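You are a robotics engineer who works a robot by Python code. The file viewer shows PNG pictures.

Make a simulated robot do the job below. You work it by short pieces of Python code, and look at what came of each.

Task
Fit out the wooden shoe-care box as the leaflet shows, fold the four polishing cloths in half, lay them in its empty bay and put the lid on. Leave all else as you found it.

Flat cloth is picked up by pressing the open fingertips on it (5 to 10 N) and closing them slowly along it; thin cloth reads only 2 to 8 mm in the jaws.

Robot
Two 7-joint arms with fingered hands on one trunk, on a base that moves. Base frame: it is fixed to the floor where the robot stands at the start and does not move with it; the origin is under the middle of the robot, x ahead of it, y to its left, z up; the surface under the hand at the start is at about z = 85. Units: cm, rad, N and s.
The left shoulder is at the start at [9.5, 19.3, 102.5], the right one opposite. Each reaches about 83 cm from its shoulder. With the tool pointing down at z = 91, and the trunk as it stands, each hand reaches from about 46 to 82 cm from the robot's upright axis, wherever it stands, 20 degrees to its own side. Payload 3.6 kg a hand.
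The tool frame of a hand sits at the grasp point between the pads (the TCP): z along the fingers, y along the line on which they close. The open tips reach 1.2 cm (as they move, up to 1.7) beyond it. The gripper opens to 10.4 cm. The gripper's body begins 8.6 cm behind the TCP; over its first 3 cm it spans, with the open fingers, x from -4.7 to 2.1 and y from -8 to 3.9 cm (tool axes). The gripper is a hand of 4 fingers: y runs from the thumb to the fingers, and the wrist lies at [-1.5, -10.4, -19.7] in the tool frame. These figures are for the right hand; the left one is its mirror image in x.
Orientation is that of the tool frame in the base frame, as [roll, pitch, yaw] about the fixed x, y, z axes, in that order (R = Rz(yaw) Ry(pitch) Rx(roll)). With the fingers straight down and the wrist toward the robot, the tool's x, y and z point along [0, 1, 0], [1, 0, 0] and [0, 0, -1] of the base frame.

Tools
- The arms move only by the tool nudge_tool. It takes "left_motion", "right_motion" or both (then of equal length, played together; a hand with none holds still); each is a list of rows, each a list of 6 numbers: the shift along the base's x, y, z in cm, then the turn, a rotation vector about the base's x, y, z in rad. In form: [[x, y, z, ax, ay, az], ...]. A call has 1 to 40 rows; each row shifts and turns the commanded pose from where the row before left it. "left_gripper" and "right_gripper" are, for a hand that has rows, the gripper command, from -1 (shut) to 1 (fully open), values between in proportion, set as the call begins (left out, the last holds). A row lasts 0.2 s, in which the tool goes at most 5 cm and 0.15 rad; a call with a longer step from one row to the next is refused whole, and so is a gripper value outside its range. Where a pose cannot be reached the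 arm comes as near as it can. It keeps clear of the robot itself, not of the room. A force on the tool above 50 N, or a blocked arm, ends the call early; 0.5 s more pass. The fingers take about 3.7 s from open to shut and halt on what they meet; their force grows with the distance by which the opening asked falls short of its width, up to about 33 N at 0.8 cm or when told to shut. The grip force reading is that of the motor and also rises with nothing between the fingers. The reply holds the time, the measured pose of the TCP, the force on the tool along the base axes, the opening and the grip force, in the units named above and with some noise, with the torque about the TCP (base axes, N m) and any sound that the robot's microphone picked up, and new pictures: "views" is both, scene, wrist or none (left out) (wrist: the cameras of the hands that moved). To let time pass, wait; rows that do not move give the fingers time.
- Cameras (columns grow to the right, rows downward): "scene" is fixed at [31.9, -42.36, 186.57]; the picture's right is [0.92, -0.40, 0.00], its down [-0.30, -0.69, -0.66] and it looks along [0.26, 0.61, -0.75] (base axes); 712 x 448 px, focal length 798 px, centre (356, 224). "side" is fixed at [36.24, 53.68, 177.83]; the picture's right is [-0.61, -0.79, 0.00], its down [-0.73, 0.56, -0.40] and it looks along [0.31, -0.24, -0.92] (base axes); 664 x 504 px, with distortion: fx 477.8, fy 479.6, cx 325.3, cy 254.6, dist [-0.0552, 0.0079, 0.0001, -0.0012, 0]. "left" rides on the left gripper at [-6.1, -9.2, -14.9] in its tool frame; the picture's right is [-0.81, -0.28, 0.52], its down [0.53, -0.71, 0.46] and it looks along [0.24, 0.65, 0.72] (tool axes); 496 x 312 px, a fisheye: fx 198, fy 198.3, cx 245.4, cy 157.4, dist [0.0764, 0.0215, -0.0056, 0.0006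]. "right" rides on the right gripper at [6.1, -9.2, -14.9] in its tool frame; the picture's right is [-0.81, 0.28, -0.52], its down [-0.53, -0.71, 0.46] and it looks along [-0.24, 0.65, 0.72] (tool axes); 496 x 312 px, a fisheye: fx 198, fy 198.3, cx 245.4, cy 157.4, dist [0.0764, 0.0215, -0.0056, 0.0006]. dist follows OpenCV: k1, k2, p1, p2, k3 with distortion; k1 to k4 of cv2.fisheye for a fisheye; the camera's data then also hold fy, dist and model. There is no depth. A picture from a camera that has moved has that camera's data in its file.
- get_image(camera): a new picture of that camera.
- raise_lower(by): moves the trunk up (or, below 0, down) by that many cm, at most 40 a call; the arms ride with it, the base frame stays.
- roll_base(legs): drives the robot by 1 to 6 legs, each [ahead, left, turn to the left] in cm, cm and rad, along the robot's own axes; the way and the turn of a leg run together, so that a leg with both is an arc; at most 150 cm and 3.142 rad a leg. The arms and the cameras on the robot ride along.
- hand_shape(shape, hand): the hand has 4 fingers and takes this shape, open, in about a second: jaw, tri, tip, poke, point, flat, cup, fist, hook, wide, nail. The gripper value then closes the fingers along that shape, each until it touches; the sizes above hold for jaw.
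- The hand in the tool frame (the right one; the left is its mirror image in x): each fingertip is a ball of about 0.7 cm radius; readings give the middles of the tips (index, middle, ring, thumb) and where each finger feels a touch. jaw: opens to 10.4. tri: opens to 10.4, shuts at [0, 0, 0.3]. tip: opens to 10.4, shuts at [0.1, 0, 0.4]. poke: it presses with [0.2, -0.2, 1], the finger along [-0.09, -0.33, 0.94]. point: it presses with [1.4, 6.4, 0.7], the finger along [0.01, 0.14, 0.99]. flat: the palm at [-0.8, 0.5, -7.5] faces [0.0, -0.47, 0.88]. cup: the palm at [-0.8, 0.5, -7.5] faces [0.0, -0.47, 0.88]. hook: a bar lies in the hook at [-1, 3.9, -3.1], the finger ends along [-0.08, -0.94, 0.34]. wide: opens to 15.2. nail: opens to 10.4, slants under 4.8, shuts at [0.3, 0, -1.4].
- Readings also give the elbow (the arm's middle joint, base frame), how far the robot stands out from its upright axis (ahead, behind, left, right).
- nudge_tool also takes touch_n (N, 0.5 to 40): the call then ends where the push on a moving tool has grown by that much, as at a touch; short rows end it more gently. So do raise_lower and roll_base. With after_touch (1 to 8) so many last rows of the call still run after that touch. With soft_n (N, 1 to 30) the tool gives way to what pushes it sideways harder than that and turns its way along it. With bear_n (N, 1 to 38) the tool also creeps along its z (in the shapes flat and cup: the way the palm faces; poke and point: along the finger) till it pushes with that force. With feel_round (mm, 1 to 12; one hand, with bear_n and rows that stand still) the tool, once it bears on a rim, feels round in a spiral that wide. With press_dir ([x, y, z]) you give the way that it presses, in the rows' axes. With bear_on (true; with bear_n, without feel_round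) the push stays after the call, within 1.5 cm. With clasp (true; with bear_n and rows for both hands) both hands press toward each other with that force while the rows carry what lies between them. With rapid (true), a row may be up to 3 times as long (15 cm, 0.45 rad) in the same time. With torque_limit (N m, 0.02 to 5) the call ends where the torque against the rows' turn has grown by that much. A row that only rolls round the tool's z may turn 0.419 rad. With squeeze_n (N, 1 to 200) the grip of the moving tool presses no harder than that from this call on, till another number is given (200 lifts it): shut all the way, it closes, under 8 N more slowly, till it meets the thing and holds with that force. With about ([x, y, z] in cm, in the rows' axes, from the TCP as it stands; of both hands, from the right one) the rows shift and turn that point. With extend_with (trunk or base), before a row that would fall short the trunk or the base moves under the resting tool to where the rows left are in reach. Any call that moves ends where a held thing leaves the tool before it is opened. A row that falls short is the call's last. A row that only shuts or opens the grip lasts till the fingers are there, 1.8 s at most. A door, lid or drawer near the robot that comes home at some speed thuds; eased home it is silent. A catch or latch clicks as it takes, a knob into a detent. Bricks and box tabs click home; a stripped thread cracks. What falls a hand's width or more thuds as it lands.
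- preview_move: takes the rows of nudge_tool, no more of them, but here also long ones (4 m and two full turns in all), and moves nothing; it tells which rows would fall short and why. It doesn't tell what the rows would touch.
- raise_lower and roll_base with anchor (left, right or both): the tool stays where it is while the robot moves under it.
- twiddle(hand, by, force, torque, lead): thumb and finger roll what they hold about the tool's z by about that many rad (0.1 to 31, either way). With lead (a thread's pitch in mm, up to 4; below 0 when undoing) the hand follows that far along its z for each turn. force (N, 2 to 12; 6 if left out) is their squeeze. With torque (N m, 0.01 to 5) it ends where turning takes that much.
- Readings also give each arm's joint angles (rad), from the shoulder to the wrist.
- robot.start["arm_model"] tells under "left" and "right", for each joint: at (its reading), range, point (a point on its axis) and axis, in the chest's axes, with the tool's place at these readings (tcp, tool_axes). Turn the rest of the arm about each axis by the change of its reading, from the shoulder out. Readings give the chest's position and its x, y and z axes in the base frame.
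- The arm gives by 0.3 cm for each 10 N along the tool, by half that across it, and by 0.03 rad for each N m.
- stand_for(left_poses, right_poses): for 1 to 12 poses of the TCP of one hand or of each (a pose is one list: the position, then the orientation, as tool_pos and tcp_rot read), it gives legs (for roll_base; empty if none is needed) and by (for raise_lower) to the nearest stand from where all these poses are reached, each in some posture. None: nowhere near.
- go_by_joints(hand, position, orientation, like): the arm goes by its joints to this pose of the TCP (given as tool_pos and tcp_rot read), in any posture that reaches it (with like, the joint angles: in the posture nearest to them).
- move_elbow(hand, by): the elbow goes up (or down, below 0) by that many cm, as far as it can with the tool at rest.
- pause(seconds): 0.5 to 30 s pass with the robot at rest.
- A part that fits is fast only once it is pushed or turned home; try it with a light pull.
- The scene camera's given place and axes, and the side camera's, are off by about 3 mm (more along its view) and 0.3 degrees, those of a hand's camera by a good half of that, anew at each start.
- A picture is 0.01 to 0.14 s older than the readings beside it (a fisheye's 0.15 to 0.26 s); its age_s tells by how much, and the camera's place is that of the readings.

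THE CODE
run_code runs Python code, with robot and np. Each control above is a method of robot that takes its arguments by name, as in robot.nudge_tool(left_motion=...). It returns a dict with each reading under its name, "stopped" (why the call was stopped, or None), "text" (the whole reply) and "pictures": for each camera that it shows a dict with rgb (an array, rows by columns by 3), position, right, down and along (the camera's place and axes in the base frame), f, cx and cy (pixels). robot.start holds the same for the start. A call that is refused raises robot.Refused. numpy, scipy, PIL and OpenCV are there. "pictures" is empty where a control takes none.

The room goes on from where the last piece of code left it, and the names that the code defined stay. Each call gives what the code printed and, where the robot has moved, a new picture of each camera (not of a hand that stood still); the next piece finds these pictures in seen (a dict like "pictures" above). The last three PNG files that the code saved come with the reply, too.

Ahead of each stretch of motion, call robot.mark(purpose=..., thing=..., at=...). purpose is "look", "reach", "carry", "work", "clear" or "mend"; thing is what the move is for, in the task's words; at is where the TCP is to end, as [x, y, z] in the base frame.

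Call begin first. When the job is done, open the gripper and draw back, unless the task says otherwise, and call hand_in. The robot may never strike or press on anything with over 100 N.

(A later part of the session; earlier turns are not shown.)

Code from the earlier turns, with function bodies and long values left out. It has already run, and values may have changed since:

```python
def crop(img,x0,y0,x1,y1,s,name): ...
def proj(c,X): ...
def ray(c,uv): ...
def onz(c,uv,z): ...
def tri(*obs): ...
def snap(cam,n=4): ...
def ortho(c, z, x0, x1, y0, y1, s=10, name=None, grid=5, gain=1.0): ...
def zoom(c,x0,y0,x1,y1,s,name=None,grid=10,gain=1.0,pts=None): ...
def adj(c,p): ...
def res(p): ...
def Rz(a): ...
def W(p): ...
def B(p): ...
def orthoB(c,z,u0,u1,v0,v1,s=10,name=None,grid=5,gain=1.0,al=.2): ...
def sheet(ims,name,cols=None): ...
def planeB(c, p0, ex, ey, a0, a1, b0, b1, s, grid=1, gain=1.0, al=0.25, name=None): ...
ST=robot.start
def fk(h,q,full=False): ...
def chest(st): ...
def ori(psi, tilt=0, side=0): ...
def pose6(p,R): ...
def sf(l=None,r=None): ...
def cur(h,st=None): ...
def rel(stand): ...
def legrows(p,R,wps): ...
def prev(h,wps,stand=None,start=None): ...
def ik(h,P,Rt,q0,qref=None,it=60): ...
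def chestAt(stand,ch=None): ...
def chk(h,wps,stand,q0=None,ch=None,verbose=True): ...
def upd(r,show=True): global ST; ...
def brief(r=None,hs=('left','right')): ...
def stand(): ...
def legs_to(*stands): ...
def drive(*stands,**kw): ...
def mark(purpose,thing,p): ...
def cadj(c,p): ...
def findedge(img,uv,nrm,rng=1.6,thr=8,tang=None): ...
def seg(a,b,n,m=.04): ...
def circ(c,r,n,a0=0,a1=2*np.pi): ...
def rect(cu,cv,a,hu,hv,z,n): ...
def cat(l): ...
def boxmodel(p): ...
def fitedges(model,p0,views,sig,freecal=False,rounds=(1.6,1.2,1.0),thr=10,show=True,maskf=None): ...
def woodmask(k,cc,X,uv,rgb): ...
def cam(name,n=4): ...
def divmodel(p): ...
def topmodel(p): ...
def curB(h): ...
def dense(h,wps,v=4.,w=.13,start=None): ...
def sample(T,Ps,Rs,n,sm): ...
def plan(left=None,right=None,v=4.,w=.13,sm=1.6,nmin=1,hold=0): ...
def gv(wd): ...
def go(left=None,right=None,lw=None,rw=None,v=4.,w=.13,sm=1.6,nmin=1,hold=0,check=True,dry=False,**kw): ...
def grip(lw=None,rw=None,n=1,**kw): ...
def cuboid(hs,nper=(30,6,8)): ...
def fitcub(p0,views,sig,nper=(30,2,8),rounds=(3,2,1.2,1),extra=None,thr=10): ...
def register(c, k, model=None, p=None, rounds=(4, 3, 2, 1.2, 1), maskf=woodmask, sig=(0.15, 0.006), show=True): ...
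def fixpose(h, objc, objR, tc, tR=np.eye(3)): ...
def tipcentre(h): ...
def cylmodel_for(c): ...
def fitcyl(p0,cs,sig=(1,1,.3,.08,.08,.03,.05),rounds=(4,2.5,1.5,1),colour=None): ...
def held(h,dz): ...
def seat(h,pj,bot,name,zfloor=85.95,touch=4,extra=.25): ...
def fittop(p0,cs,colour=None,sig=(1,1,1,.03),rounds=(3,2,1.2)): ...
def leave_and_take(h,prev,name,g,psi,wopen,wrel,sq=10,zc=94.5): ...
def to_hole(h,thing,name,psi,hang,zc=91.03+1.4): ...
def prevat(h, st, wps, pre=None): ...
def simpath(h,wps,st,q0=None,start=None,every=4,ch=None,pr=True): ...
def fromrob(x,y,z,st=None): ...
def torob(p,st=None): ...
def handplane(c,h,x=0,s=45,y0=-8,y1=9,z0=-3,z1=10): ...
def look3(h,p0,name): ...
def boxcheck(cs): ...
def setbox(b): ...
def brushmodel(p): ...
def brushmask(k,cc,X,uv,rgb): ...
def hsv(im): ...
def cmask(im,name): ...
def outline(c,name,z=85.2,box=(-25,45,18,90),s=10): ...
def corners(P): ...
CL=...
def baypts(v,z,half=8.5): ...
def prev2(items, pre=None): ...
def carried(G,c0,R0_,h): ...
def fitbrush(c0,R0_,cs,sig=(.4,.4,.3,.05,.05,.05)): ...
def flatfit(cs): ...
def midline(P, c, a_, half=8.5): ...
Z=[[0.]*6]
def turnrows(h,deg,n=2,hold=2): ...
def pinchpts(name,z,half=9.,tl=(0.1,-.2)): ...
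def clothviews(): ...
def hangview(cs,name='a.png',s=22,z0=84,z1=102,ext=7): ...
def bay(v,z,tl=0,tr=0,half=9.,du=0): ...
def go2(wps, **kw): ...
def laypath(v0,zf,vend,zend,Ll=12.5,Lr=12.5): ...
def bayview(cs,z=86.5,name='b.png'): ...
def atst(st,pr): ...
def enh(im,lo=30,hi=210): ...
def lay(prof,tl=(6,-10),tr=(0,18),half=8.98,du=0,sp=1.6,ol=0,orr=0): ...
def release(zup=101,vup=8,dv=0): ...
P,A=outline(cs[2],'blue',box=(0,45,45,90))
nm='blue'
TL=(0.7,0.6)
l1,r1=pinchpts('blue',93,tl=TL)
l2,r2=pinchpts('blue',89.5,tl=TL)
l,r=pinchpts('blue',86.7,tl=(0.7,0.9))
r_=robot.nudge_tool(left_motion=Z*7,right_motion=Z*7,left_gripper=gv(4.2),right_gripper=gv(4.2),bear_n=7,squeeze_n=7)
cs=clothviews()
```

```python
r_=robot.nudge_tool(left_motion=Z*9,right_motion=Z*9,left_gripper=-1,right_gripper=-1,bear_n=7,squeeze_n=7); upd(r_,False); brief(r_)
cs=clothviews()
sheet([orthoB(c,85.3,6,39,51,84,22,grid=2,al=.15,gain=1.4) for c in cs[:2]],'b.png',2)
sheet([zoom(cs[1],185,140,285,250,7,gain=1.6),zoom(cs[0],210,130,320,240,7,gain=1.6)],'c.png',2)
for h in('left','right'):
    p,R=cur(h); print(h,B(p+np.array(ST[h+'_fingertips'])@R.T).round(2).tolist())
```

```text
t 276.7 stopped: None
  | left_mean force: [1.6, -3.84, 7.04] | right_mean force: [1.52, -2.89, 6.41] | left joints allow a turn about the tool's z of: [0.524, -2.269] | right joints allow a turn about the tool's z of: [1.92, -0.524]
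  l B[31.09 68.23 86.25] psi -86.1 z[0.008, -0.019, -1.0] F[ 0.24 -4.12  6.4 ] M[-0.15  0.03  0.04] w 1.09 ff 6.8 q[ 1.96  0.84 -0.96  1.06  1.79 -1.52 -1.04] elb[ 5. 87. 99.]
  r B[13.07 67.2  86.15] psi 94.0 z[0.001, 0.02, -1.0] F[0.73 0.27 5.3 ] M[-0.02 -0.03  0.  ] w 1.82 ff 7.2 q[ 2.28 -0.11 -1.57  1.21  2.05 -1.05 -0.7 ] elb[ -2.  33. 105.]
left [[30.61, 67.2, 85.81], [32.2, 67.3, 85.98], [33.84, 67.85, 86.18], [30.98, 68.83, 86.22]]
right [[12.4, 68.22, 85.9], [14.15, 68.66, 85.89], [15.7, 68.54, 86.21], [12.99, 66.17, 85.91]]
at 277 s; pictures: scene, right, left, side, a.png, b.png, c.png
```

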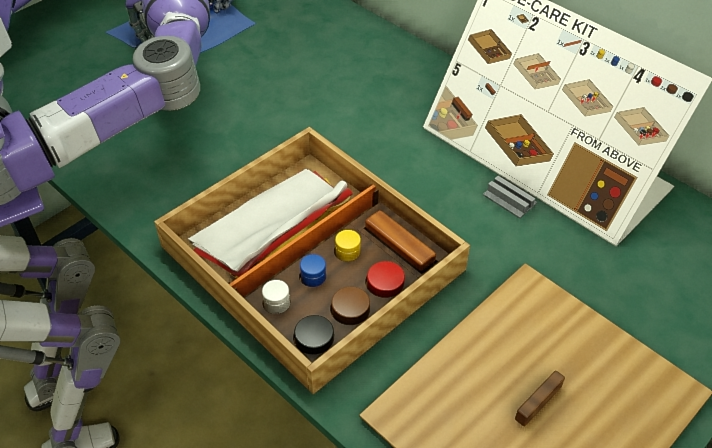

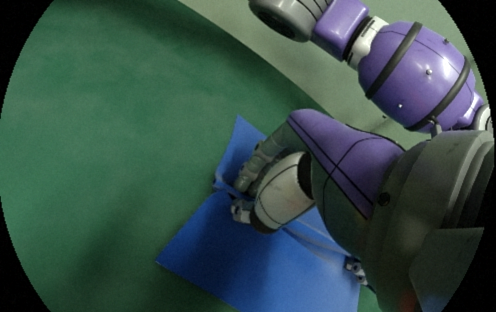

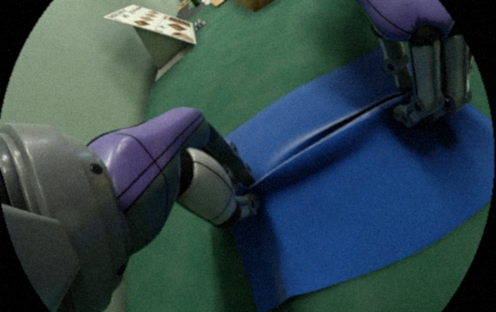

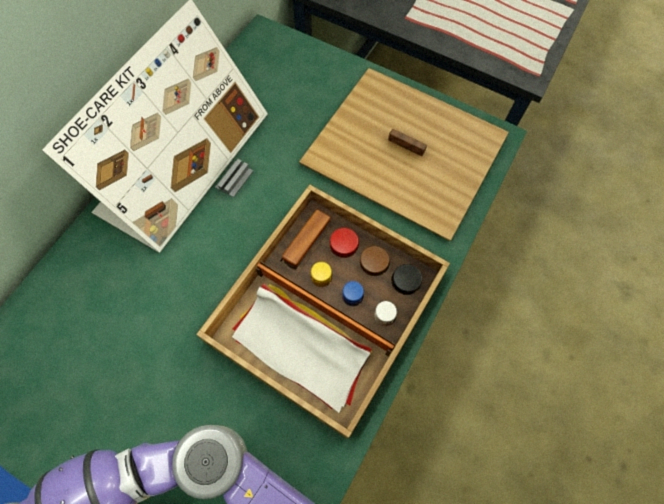

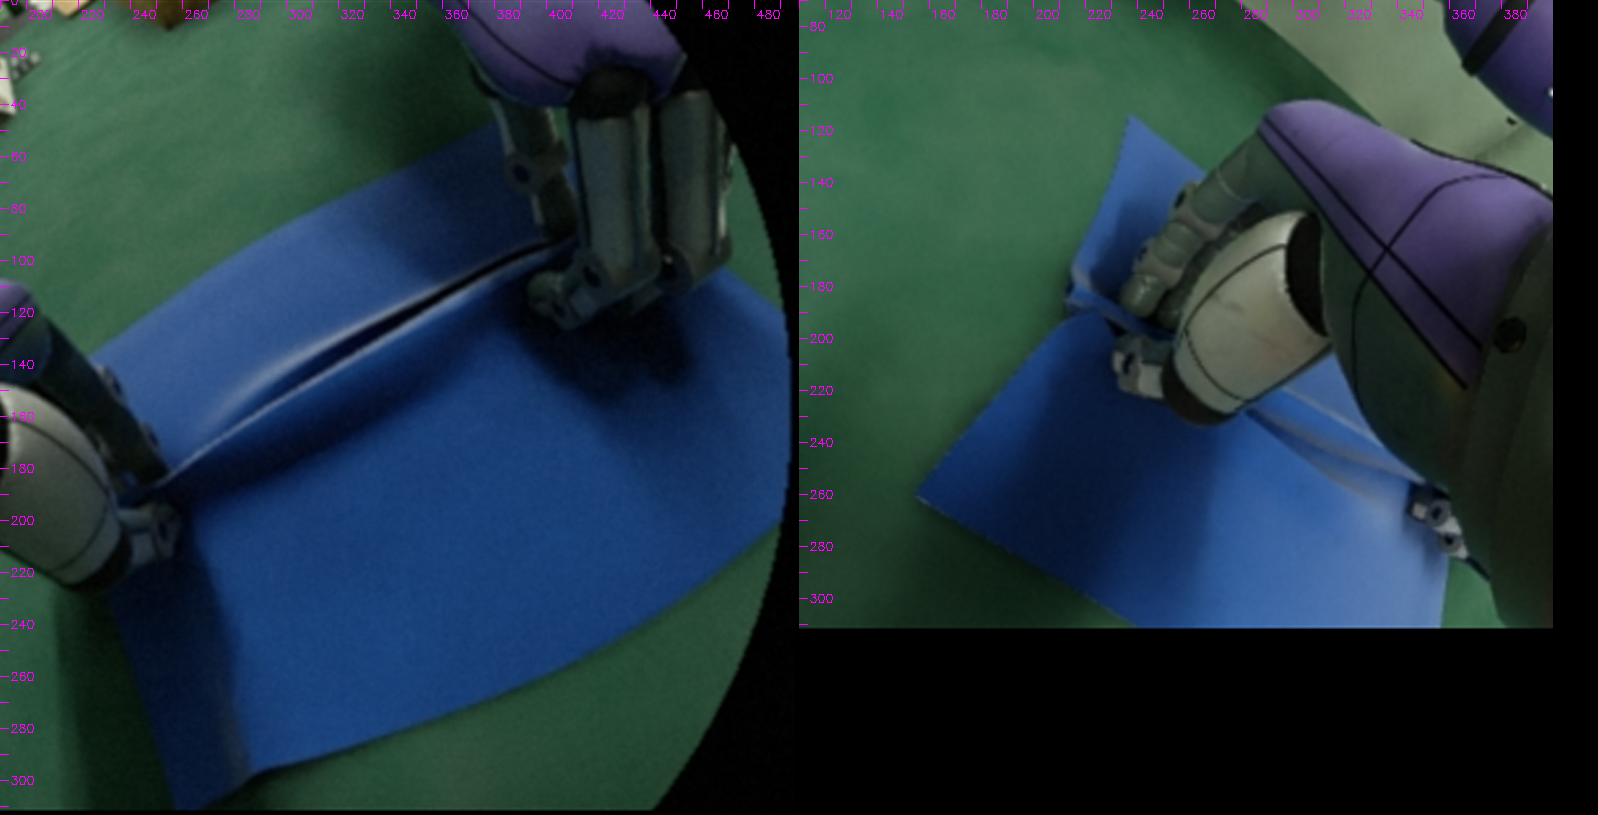

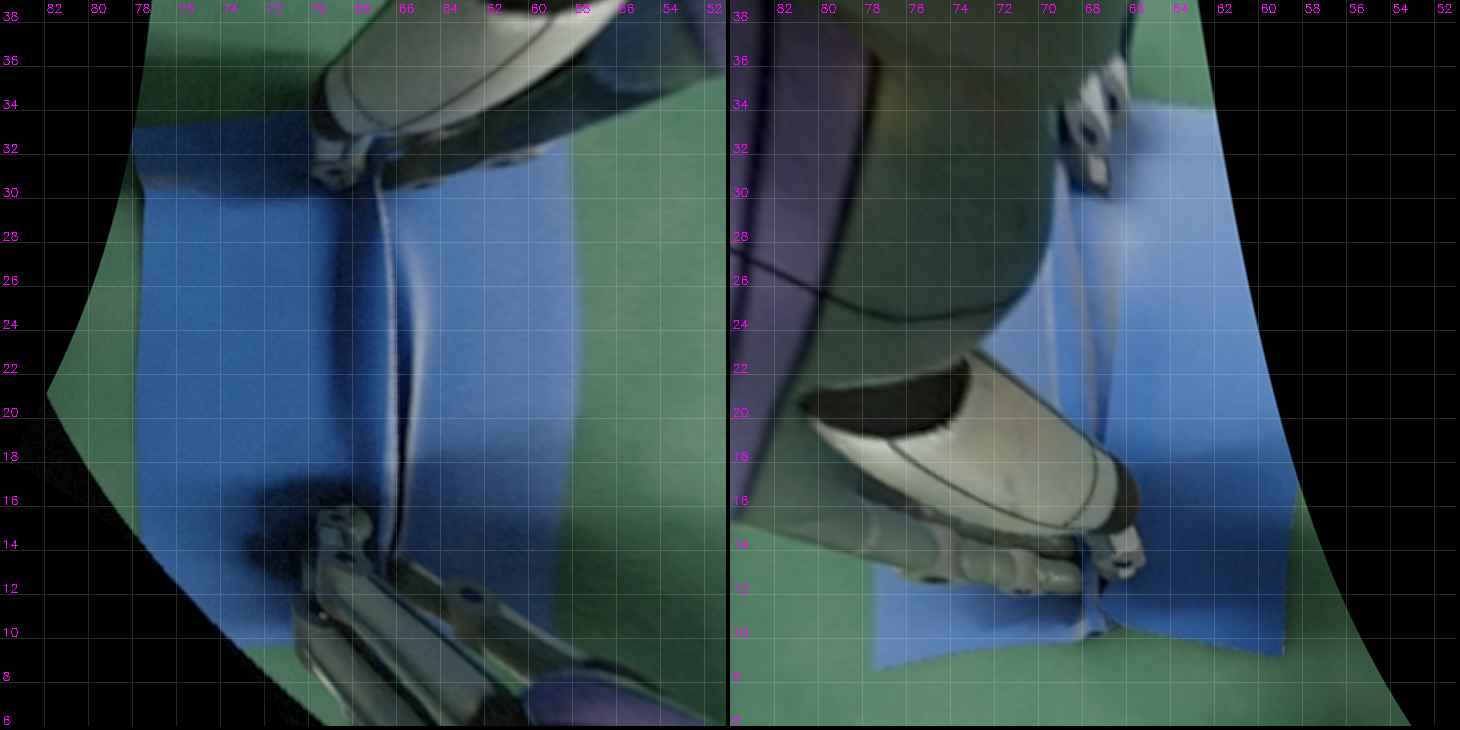

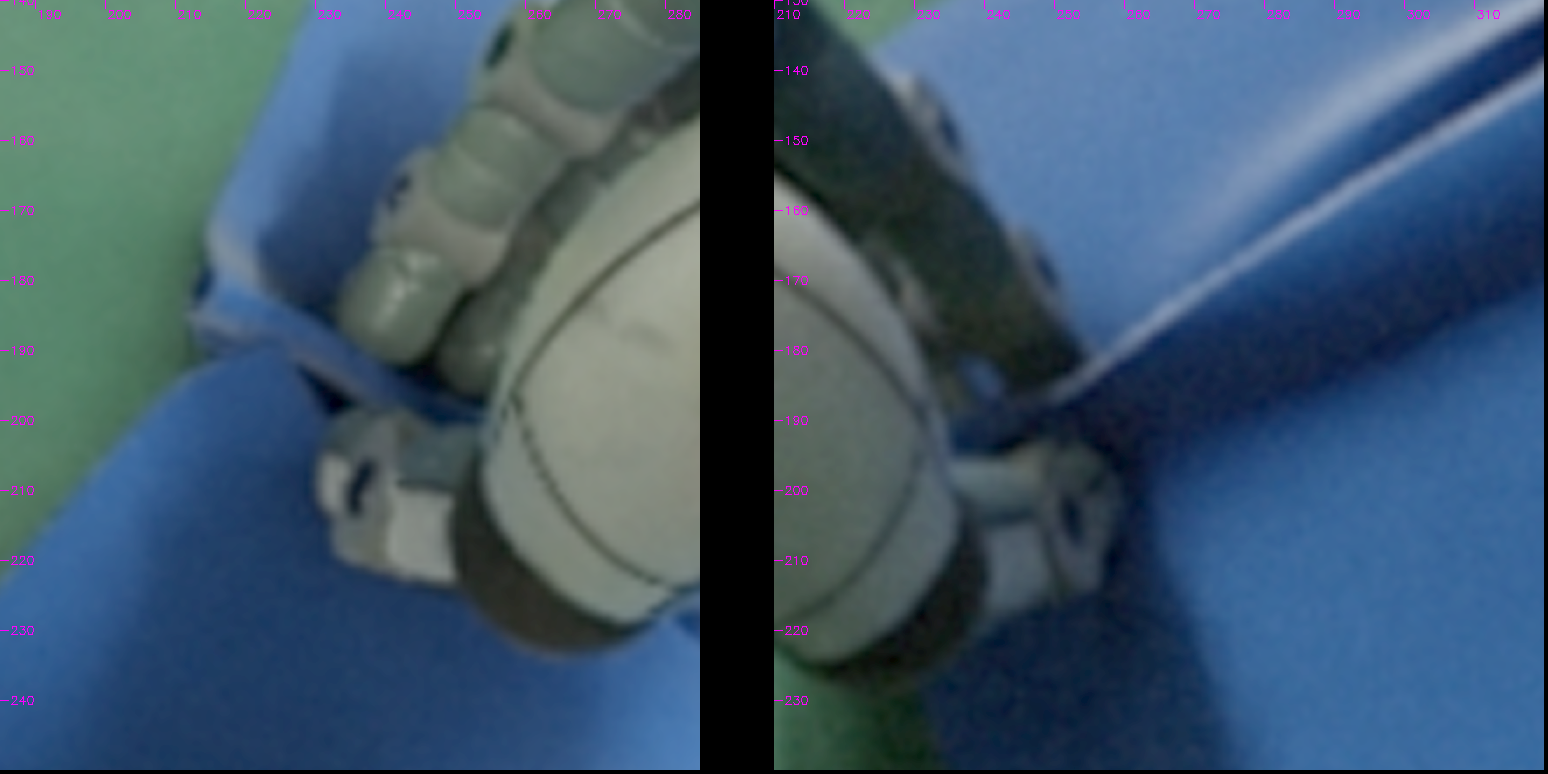

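```python
pl,Rl=curB('left'); pr,Rr=curB('right')
l1=(pl+[0,0.1,2],Rl); r1=(pr+[0,0,2.1],Rr)
l2=(np.r_[pl[:2]+[-1.0,-1.0],100.],ori(-86.5,8)); r2=(np.r_[pr[:2]+[-1.0,-1.1],100.],ori(93.5,0))
mark('work','blue polishing cloth',l2[0])
go2([(l1,r1,.5),(l2,r2,2.0)],lw=0,rw=0,squeeze_n=9)
cs=clothviews(); hangview(cs,'b.png')
print(ST['left_fingertips'],ST['right_fingertips'])
```

```text
t 279.8 stopped: None
  | left joints allow a turn about the tool's z of: [0.349, -3.491] | right joints allow a turn about the tool's z of: [2.094, -0.349]
  l B[30.13 67.39 99.48] psi -86.7 z[0.005, -0.125, -0.992] F[-1.05 -0.26 -0.3 ] M[-0.03 -0.03  0.03] w 0.34 ff 8.7 q[ 2.19  0.79 -0.87  0.96  1.84 -1.72 -0.94] elb[  6.  86. 104.]
  r B[12.11 66.09 99.77] psi 93.2 z[0.005, 0.002, -1.0] F[ 0.92 -0.11  0.2 ] M[0.01 0.01 0.  ] w 0.44 ff 9.4 q[ 2.55 -0.11 -1.48  1.13  2.24 -1.23 -0.65] elb[ -3.  33. 113.]
[[-0.63, 0.75, 0.5], [1.05, 0.54, 0.25], [2.67, 0.13, 0.08], [0.02, -0.71, 0.07]] [[0.47, 0.57, 0.36], [-1.12, 0.59, 0.3], [-2.78, 0.28, 0.11], [0.01, -0.57, 0.11]]
at 282 s; pictures: scene, right, left, side, a.png, b.png
```

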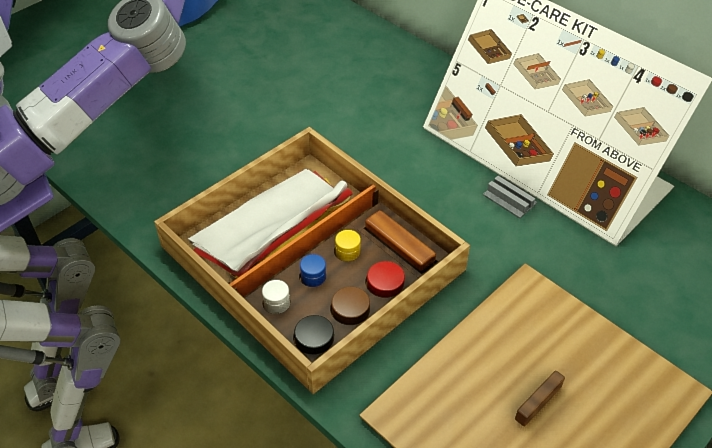

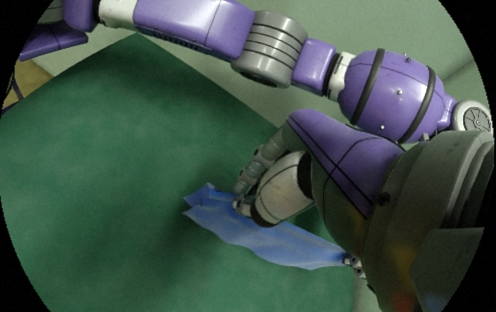

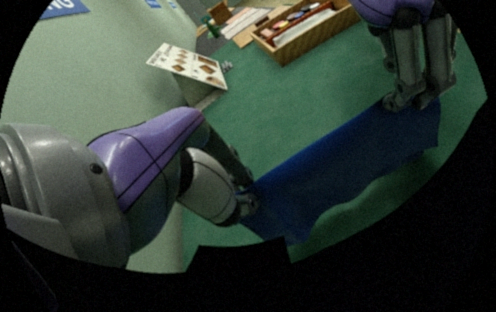

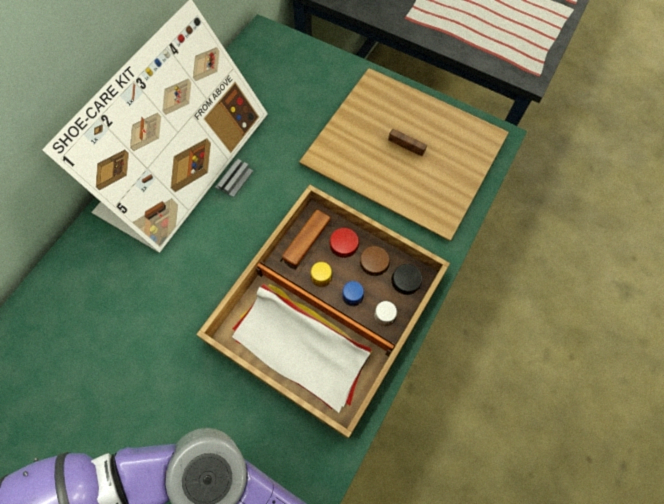

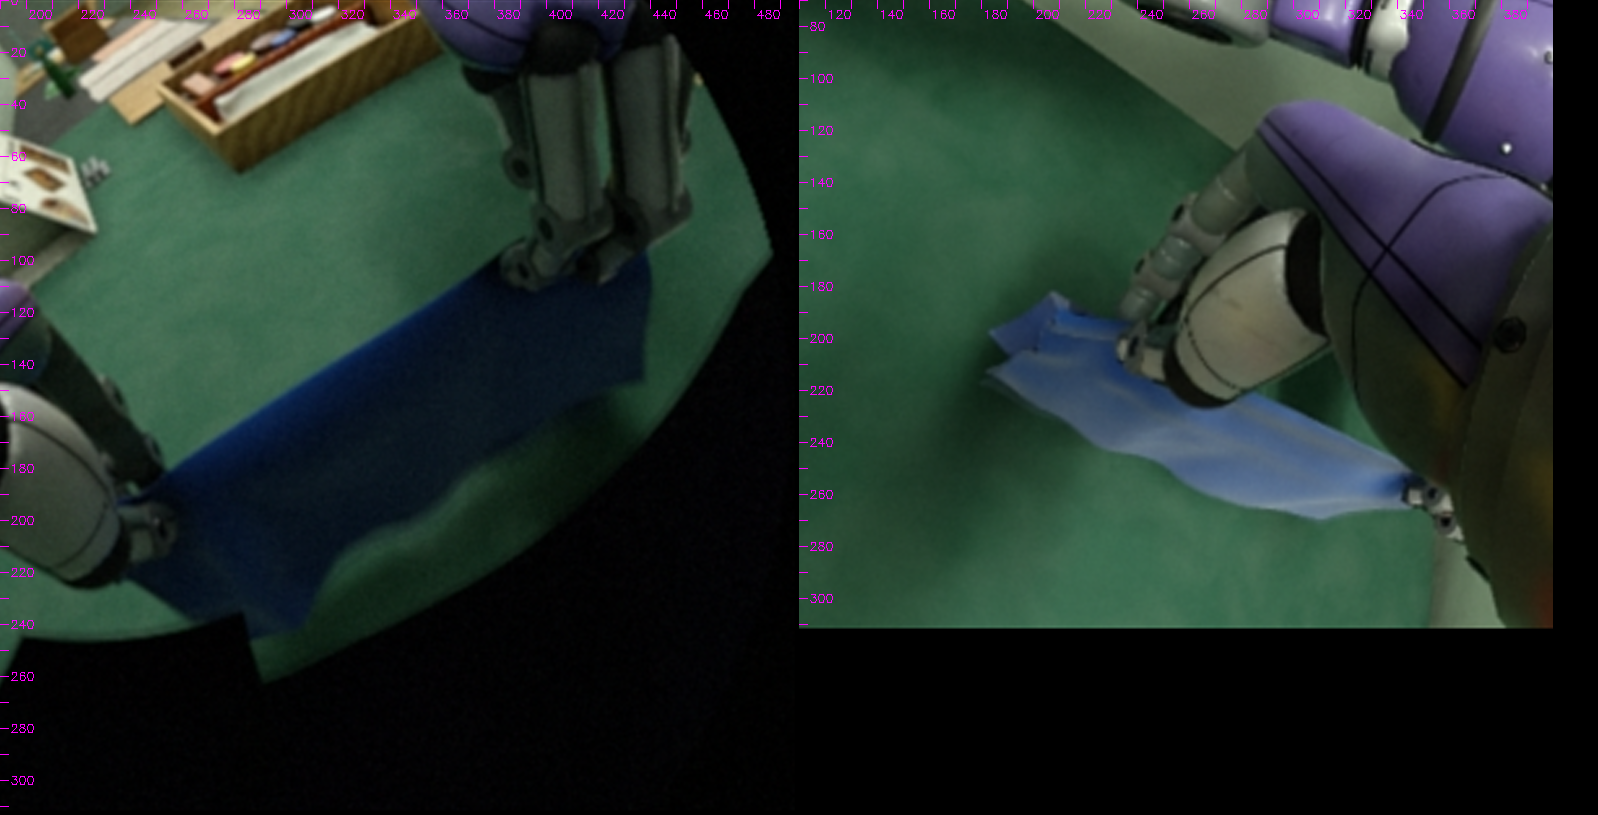

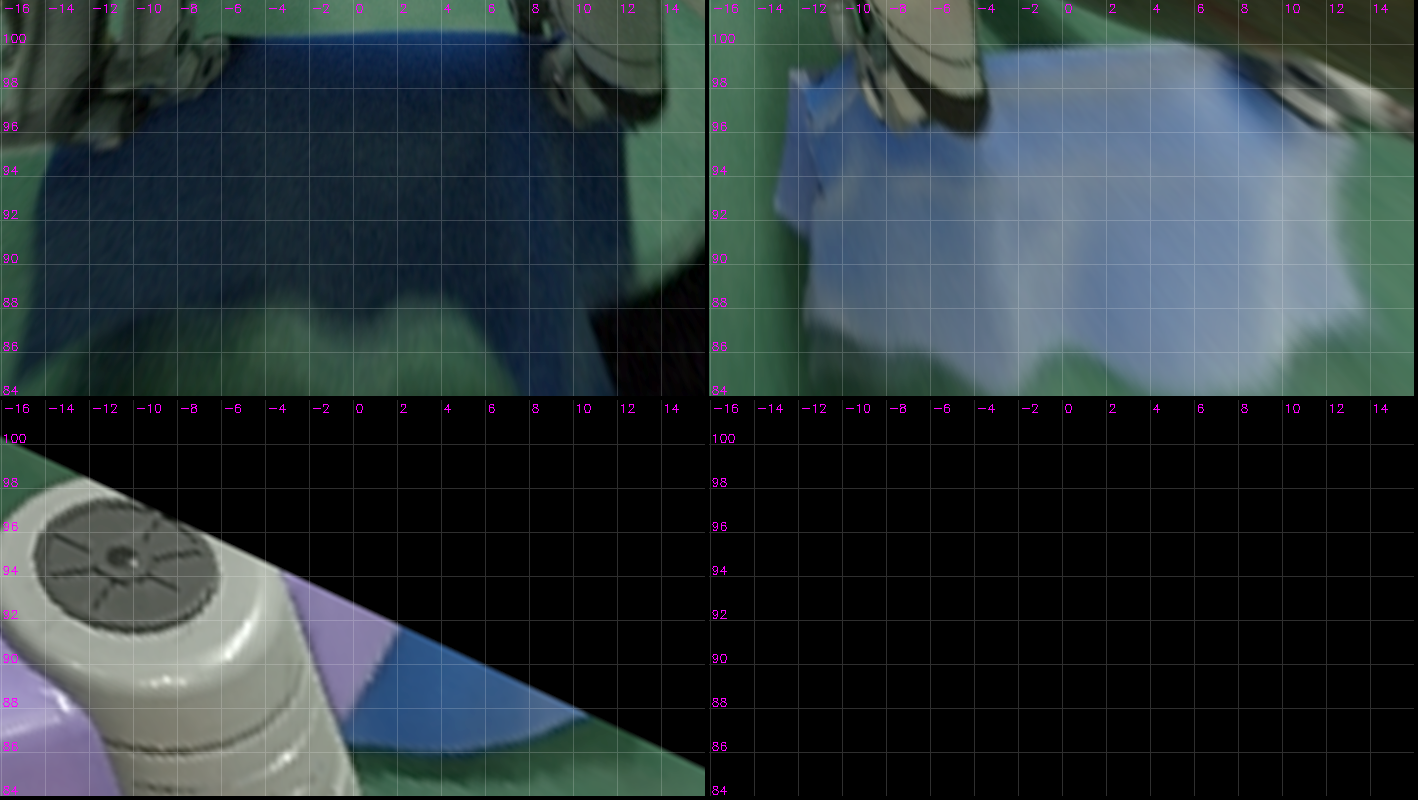

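```python
st=(-53,18.2,-8.4)
l,r=bay(16.2,105.2,8,0,half=8.85)
lt,rt=atst(st,l),atst(st,r); print(lt[0],rt[0])
mark('carry','blue polishing cloth',l[0])
go2([(lt,rt,3.0)],sm=2.5)
drive(st)
cs=clothviews(); hangview(cs,'b.png',z0=89,z1=108)
```

```text
[ 24.46  46.8  105.2 ] [  6.89  48.96 105.2 ]
t 284.0 stopped: None
  | left joints allow a turn about the tool's z of: [0.349, -2.967] | right joints allow a turn about the tool's z of: [2.618, -1.222]
  l B[ 24.41  46.9  105.18] psi -96.8 z[-0.022, -0.14, -0.99] F[-0.32  0.01 -0.2 ] M[-0.02 -0.02  0.01] w 0.34 ff 9.2 q[ 2.3   0.41 -0.91  1.    1.82 -1.63 -0.7 ] elb[  9.  75. 107.]
  r B[  6.9   48.97 105.21] psi 83.3 z[-0.004, -0.006, -1.0] F[0.29 0.22 0.4 ] M[-0.07  0.02  0.03] w 0.39 ff 9.0 q[ 2.63  0.45 -1.42  1.61  2.27 -1.31 -0.47] elb[-10.  18. 115.]
t 288.7 stopped: None
  l B[  9.12  15.86 105.18] psi -89.6 z[-0.004, -0.141, -0.99] F[0.03 0.09 0.  ] M[-0.    0.02 -0.03] w 0.34 ff 9.5 q[ 2.3   0.41 -0.91  1.    1.82 -1.63 -0.7 ] elb[-10.  41. 107.]
  r B[ -8.55  15.74 105.16] psi 90.4 z[0.0, -0.002, -1.0] F[0.57 0.12 0.4 ] M[-0.05  0.04  0.03] w 0.39 ff 9.4 q[ 2.62  0.45 -1.42  1.61  2.27 -1.3  -0.47] elb[-22. -18. 115.]
  stand [-52.68  17.54  -8.3 ] chest [10.3, 36.41, 104.0] [67.0, 29.0, 37.0, 37.0]
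at 290 s; pictures: scene, right, left, side, a.png, b.png
```

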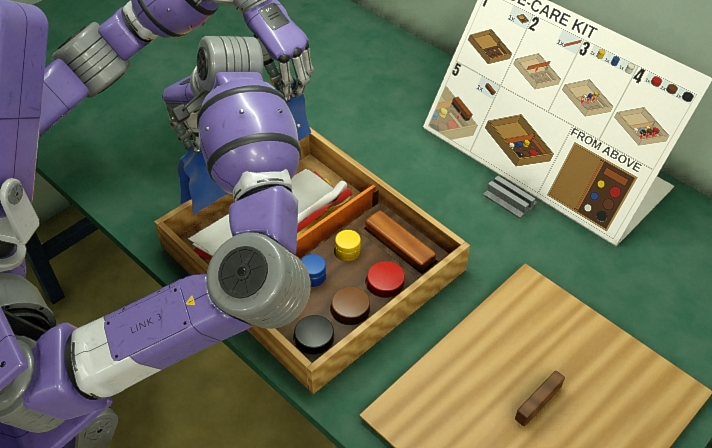

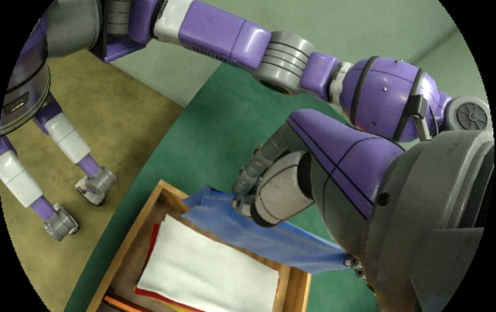

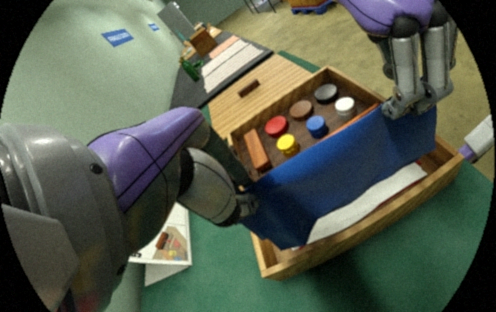

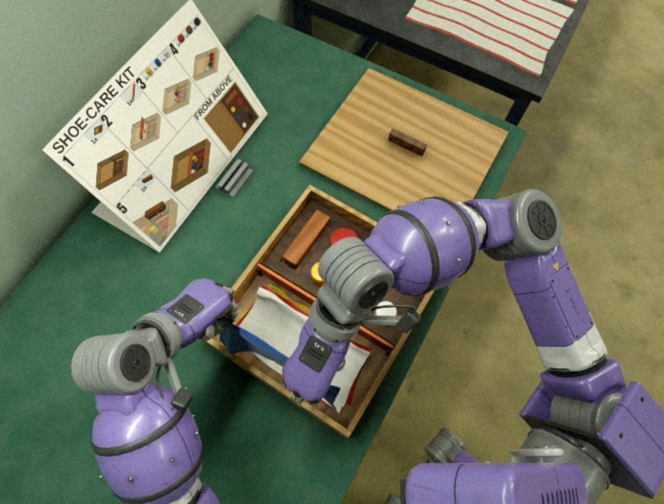

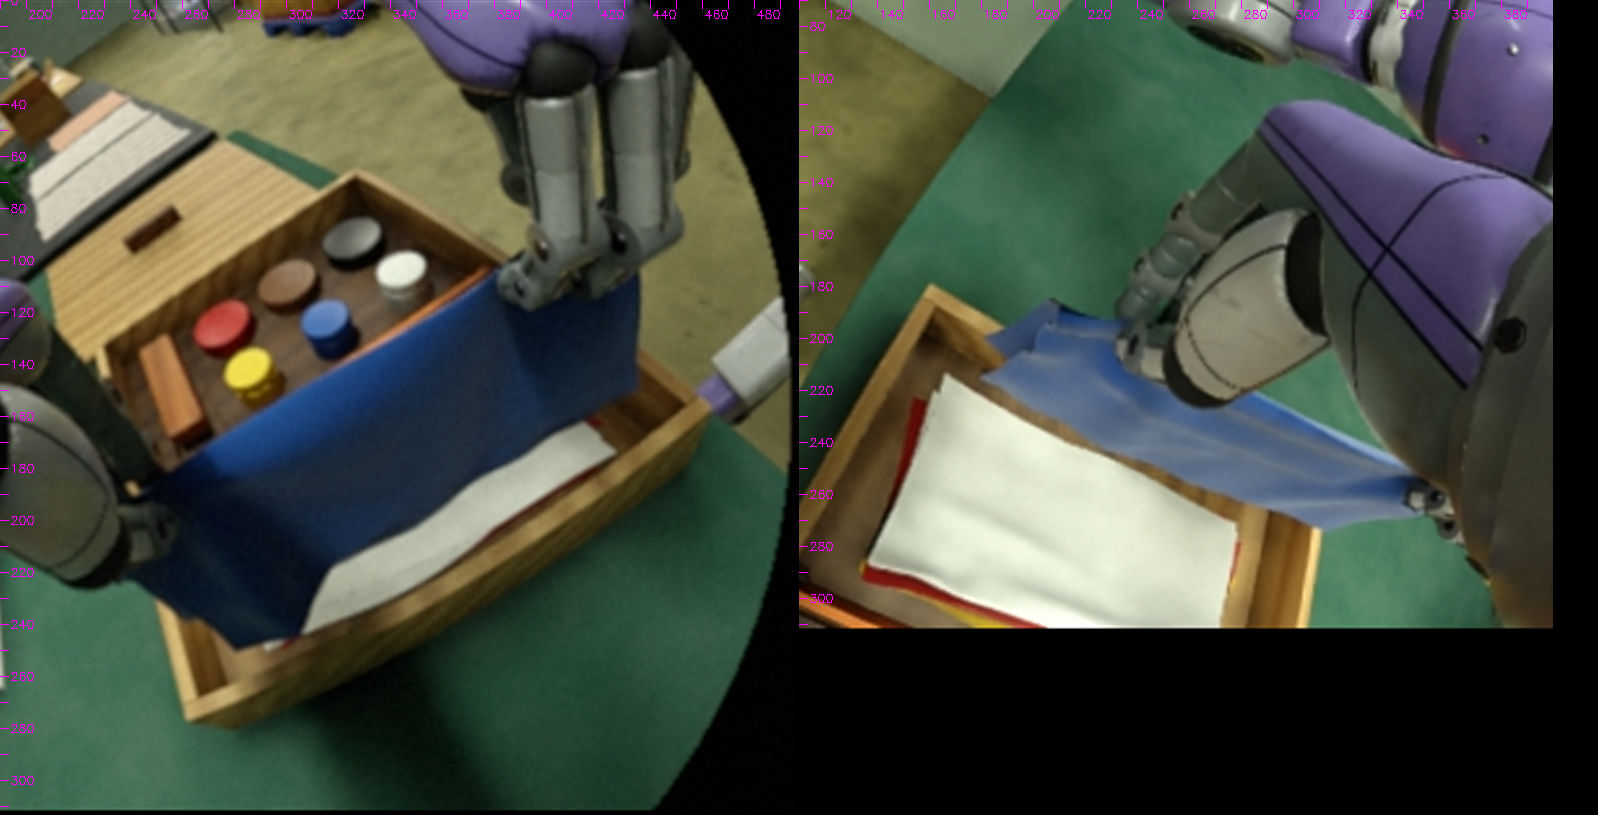

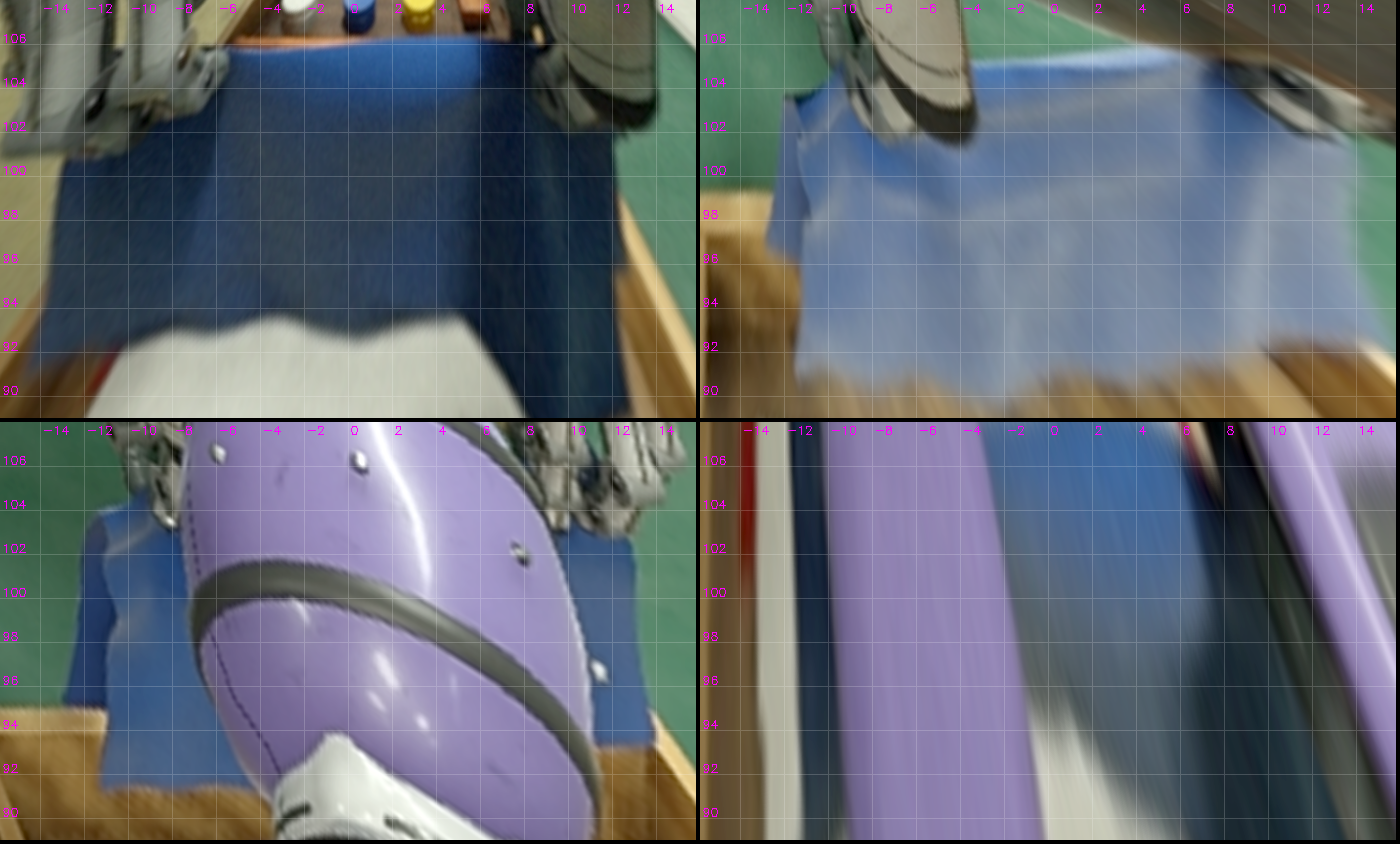

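```python
sheet([zoom(cs[3],205,305,275,375,9,gain=1.5),zoom(cs[0],235,200,335,265,7,gain=1.5),zoom(cs[2],165,140,235,225,7,gain=1.5),zoom(cs[2],270,80,330,150,8,gain=1.5)],'c.png',2)
for nm,obs in [('near left',[(cs[1],(181.5,199.5)),(cs[0],(435.5,149.5))]),('near right',[(cs[1],(180,216)),(cs[2],(193,213))])]:
    X,e=tri(*obs); print(nm,B(X).round(2),e)
for px in [(305,245),(281,250),(317,219),(360,195)]:
    print(px,[B(onz(cs[0],px,z)).round(1).tolist() for z in (92.5,93.5)])
```

```text
near left [-12.38  16.92  94.05] [array([-0.1, -0.4]), array([-0.5,  0. ])]
near right [-11.22  15.24  92.29] [array([0.2, 0.3]), array([-0.3,  0.1])]
(305, 245) [[8.5, 18.0, 92.5], [8.3, 18.4, 93.5]]
(281, 250) [[12.0, 17.2, 92.5], [11.6, 17.6, 93.5]]
(317, 219) [[5.6, 15.5, 92.5], [5.5, 15.9, 93.5]]
(360, 195) [[-1.1, 15.6, 92.5], [-0.9, 16.1, 93.5]]
at 290 s; pictures: c.png
```

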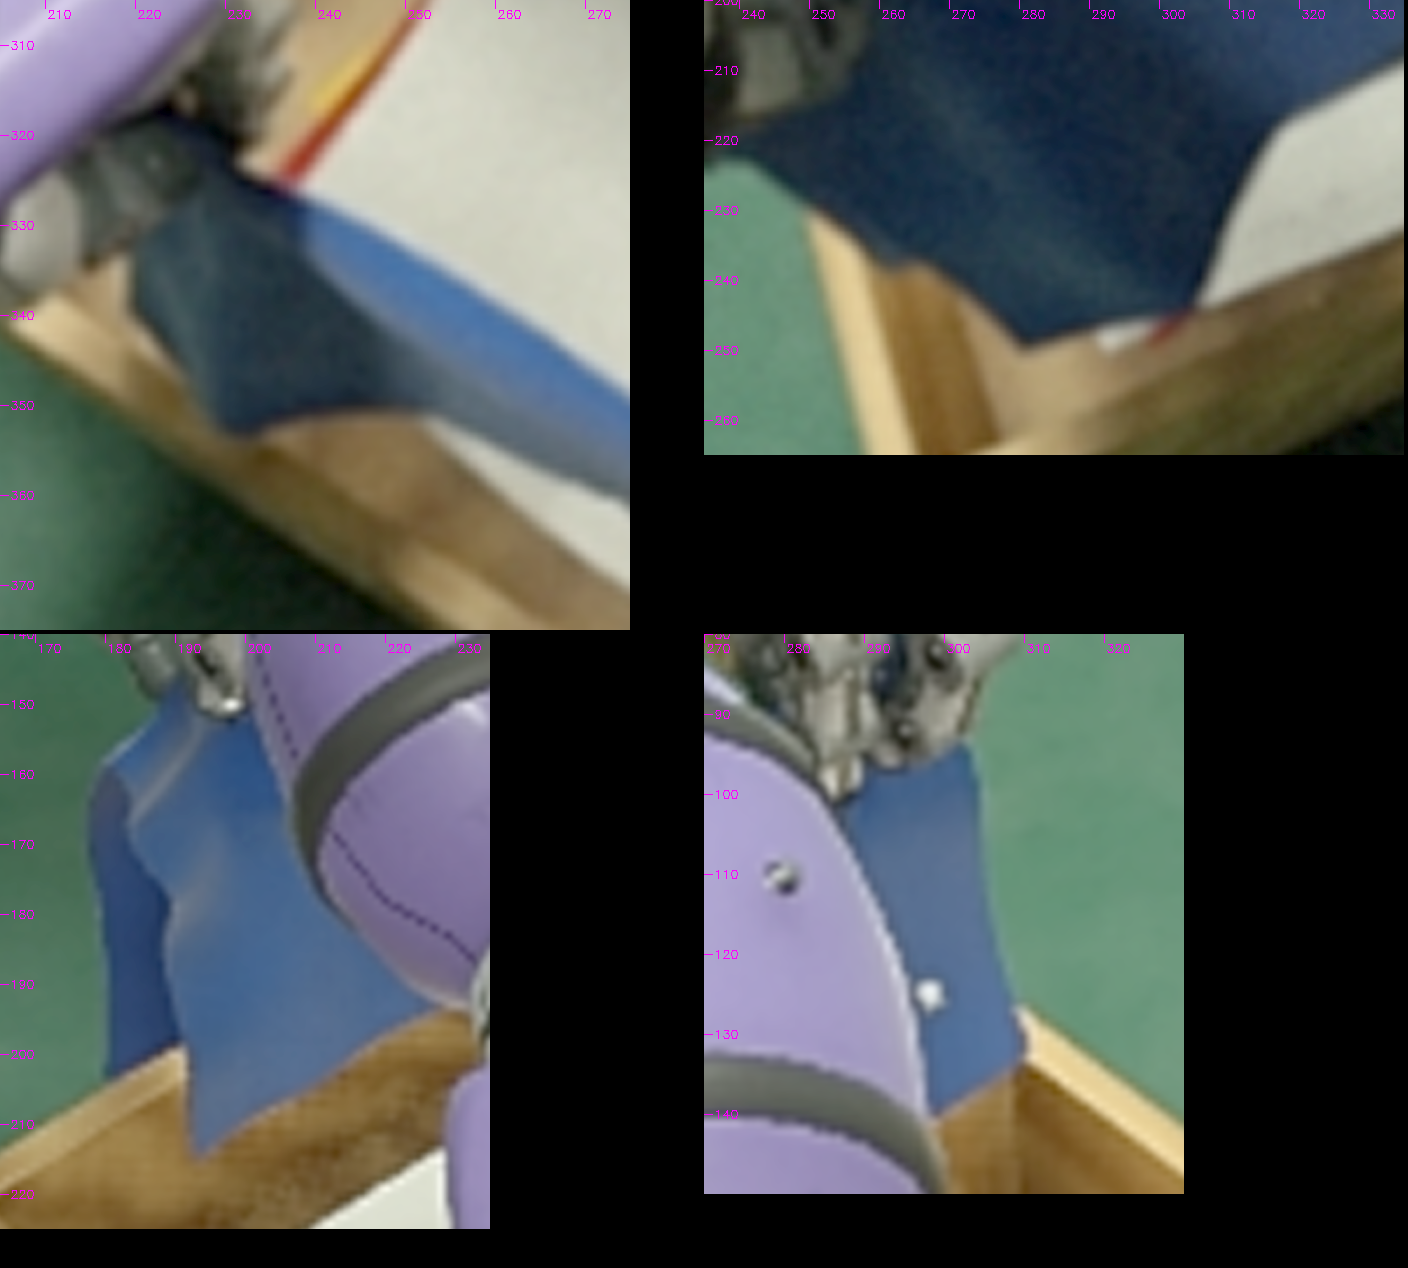

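```python
prof=[(14.9,103.6),(15.0,101.6),(18.0,99.4),(16.5,98.3),(15.8,97.1),(13.5,95.8),(11.2,94.3),(9.2,92.6),(7.6,91.0),(6.4,89.6)]
wp=lay(prof,tl=(8,-6),tr=(0,16),half=8.85)
mark('work','blue polishing cloth',wp[-1][0][0])
go2(wp,w=.1)
cs=clothviews(); bayview([cs[0],cs[1],cs[3]],87.2,'b.png')
```

```text
t 293.4 stopped: None
  | left joints allow a turn about the tool's z of: [0.349, -2.618] | right joints allow a turn about the tool's z of: [3.84, -2.618]
  l B[ 9.21  6.49 89.54] psi -89.6 z[0.003, 0.101, -0.995] F[-0.53  0.29  0.2 ] M[-0.03 -0.03  0.02] w 0.34 ff 9.0 q[ 2.14  0.2  -1.11  0.99  1.59 -1.46 -0.65] elb[ -9.  34. 102.]
  r B[-8.53  6.31 89.57] psi 90.5 z[-0.0, 0.274, -0.962] F[ 0.41 -0.04  0.4 ] M[-0.03  0.    0.04] w 0.39 ff 8.8 q[ 2.15  0.9  -1.41  1.89  2.25 -1.03 -0.89] elb[-28. -28. 102.]
at 293 s; pictures: scene, right, left, side, a.png, b.png
```

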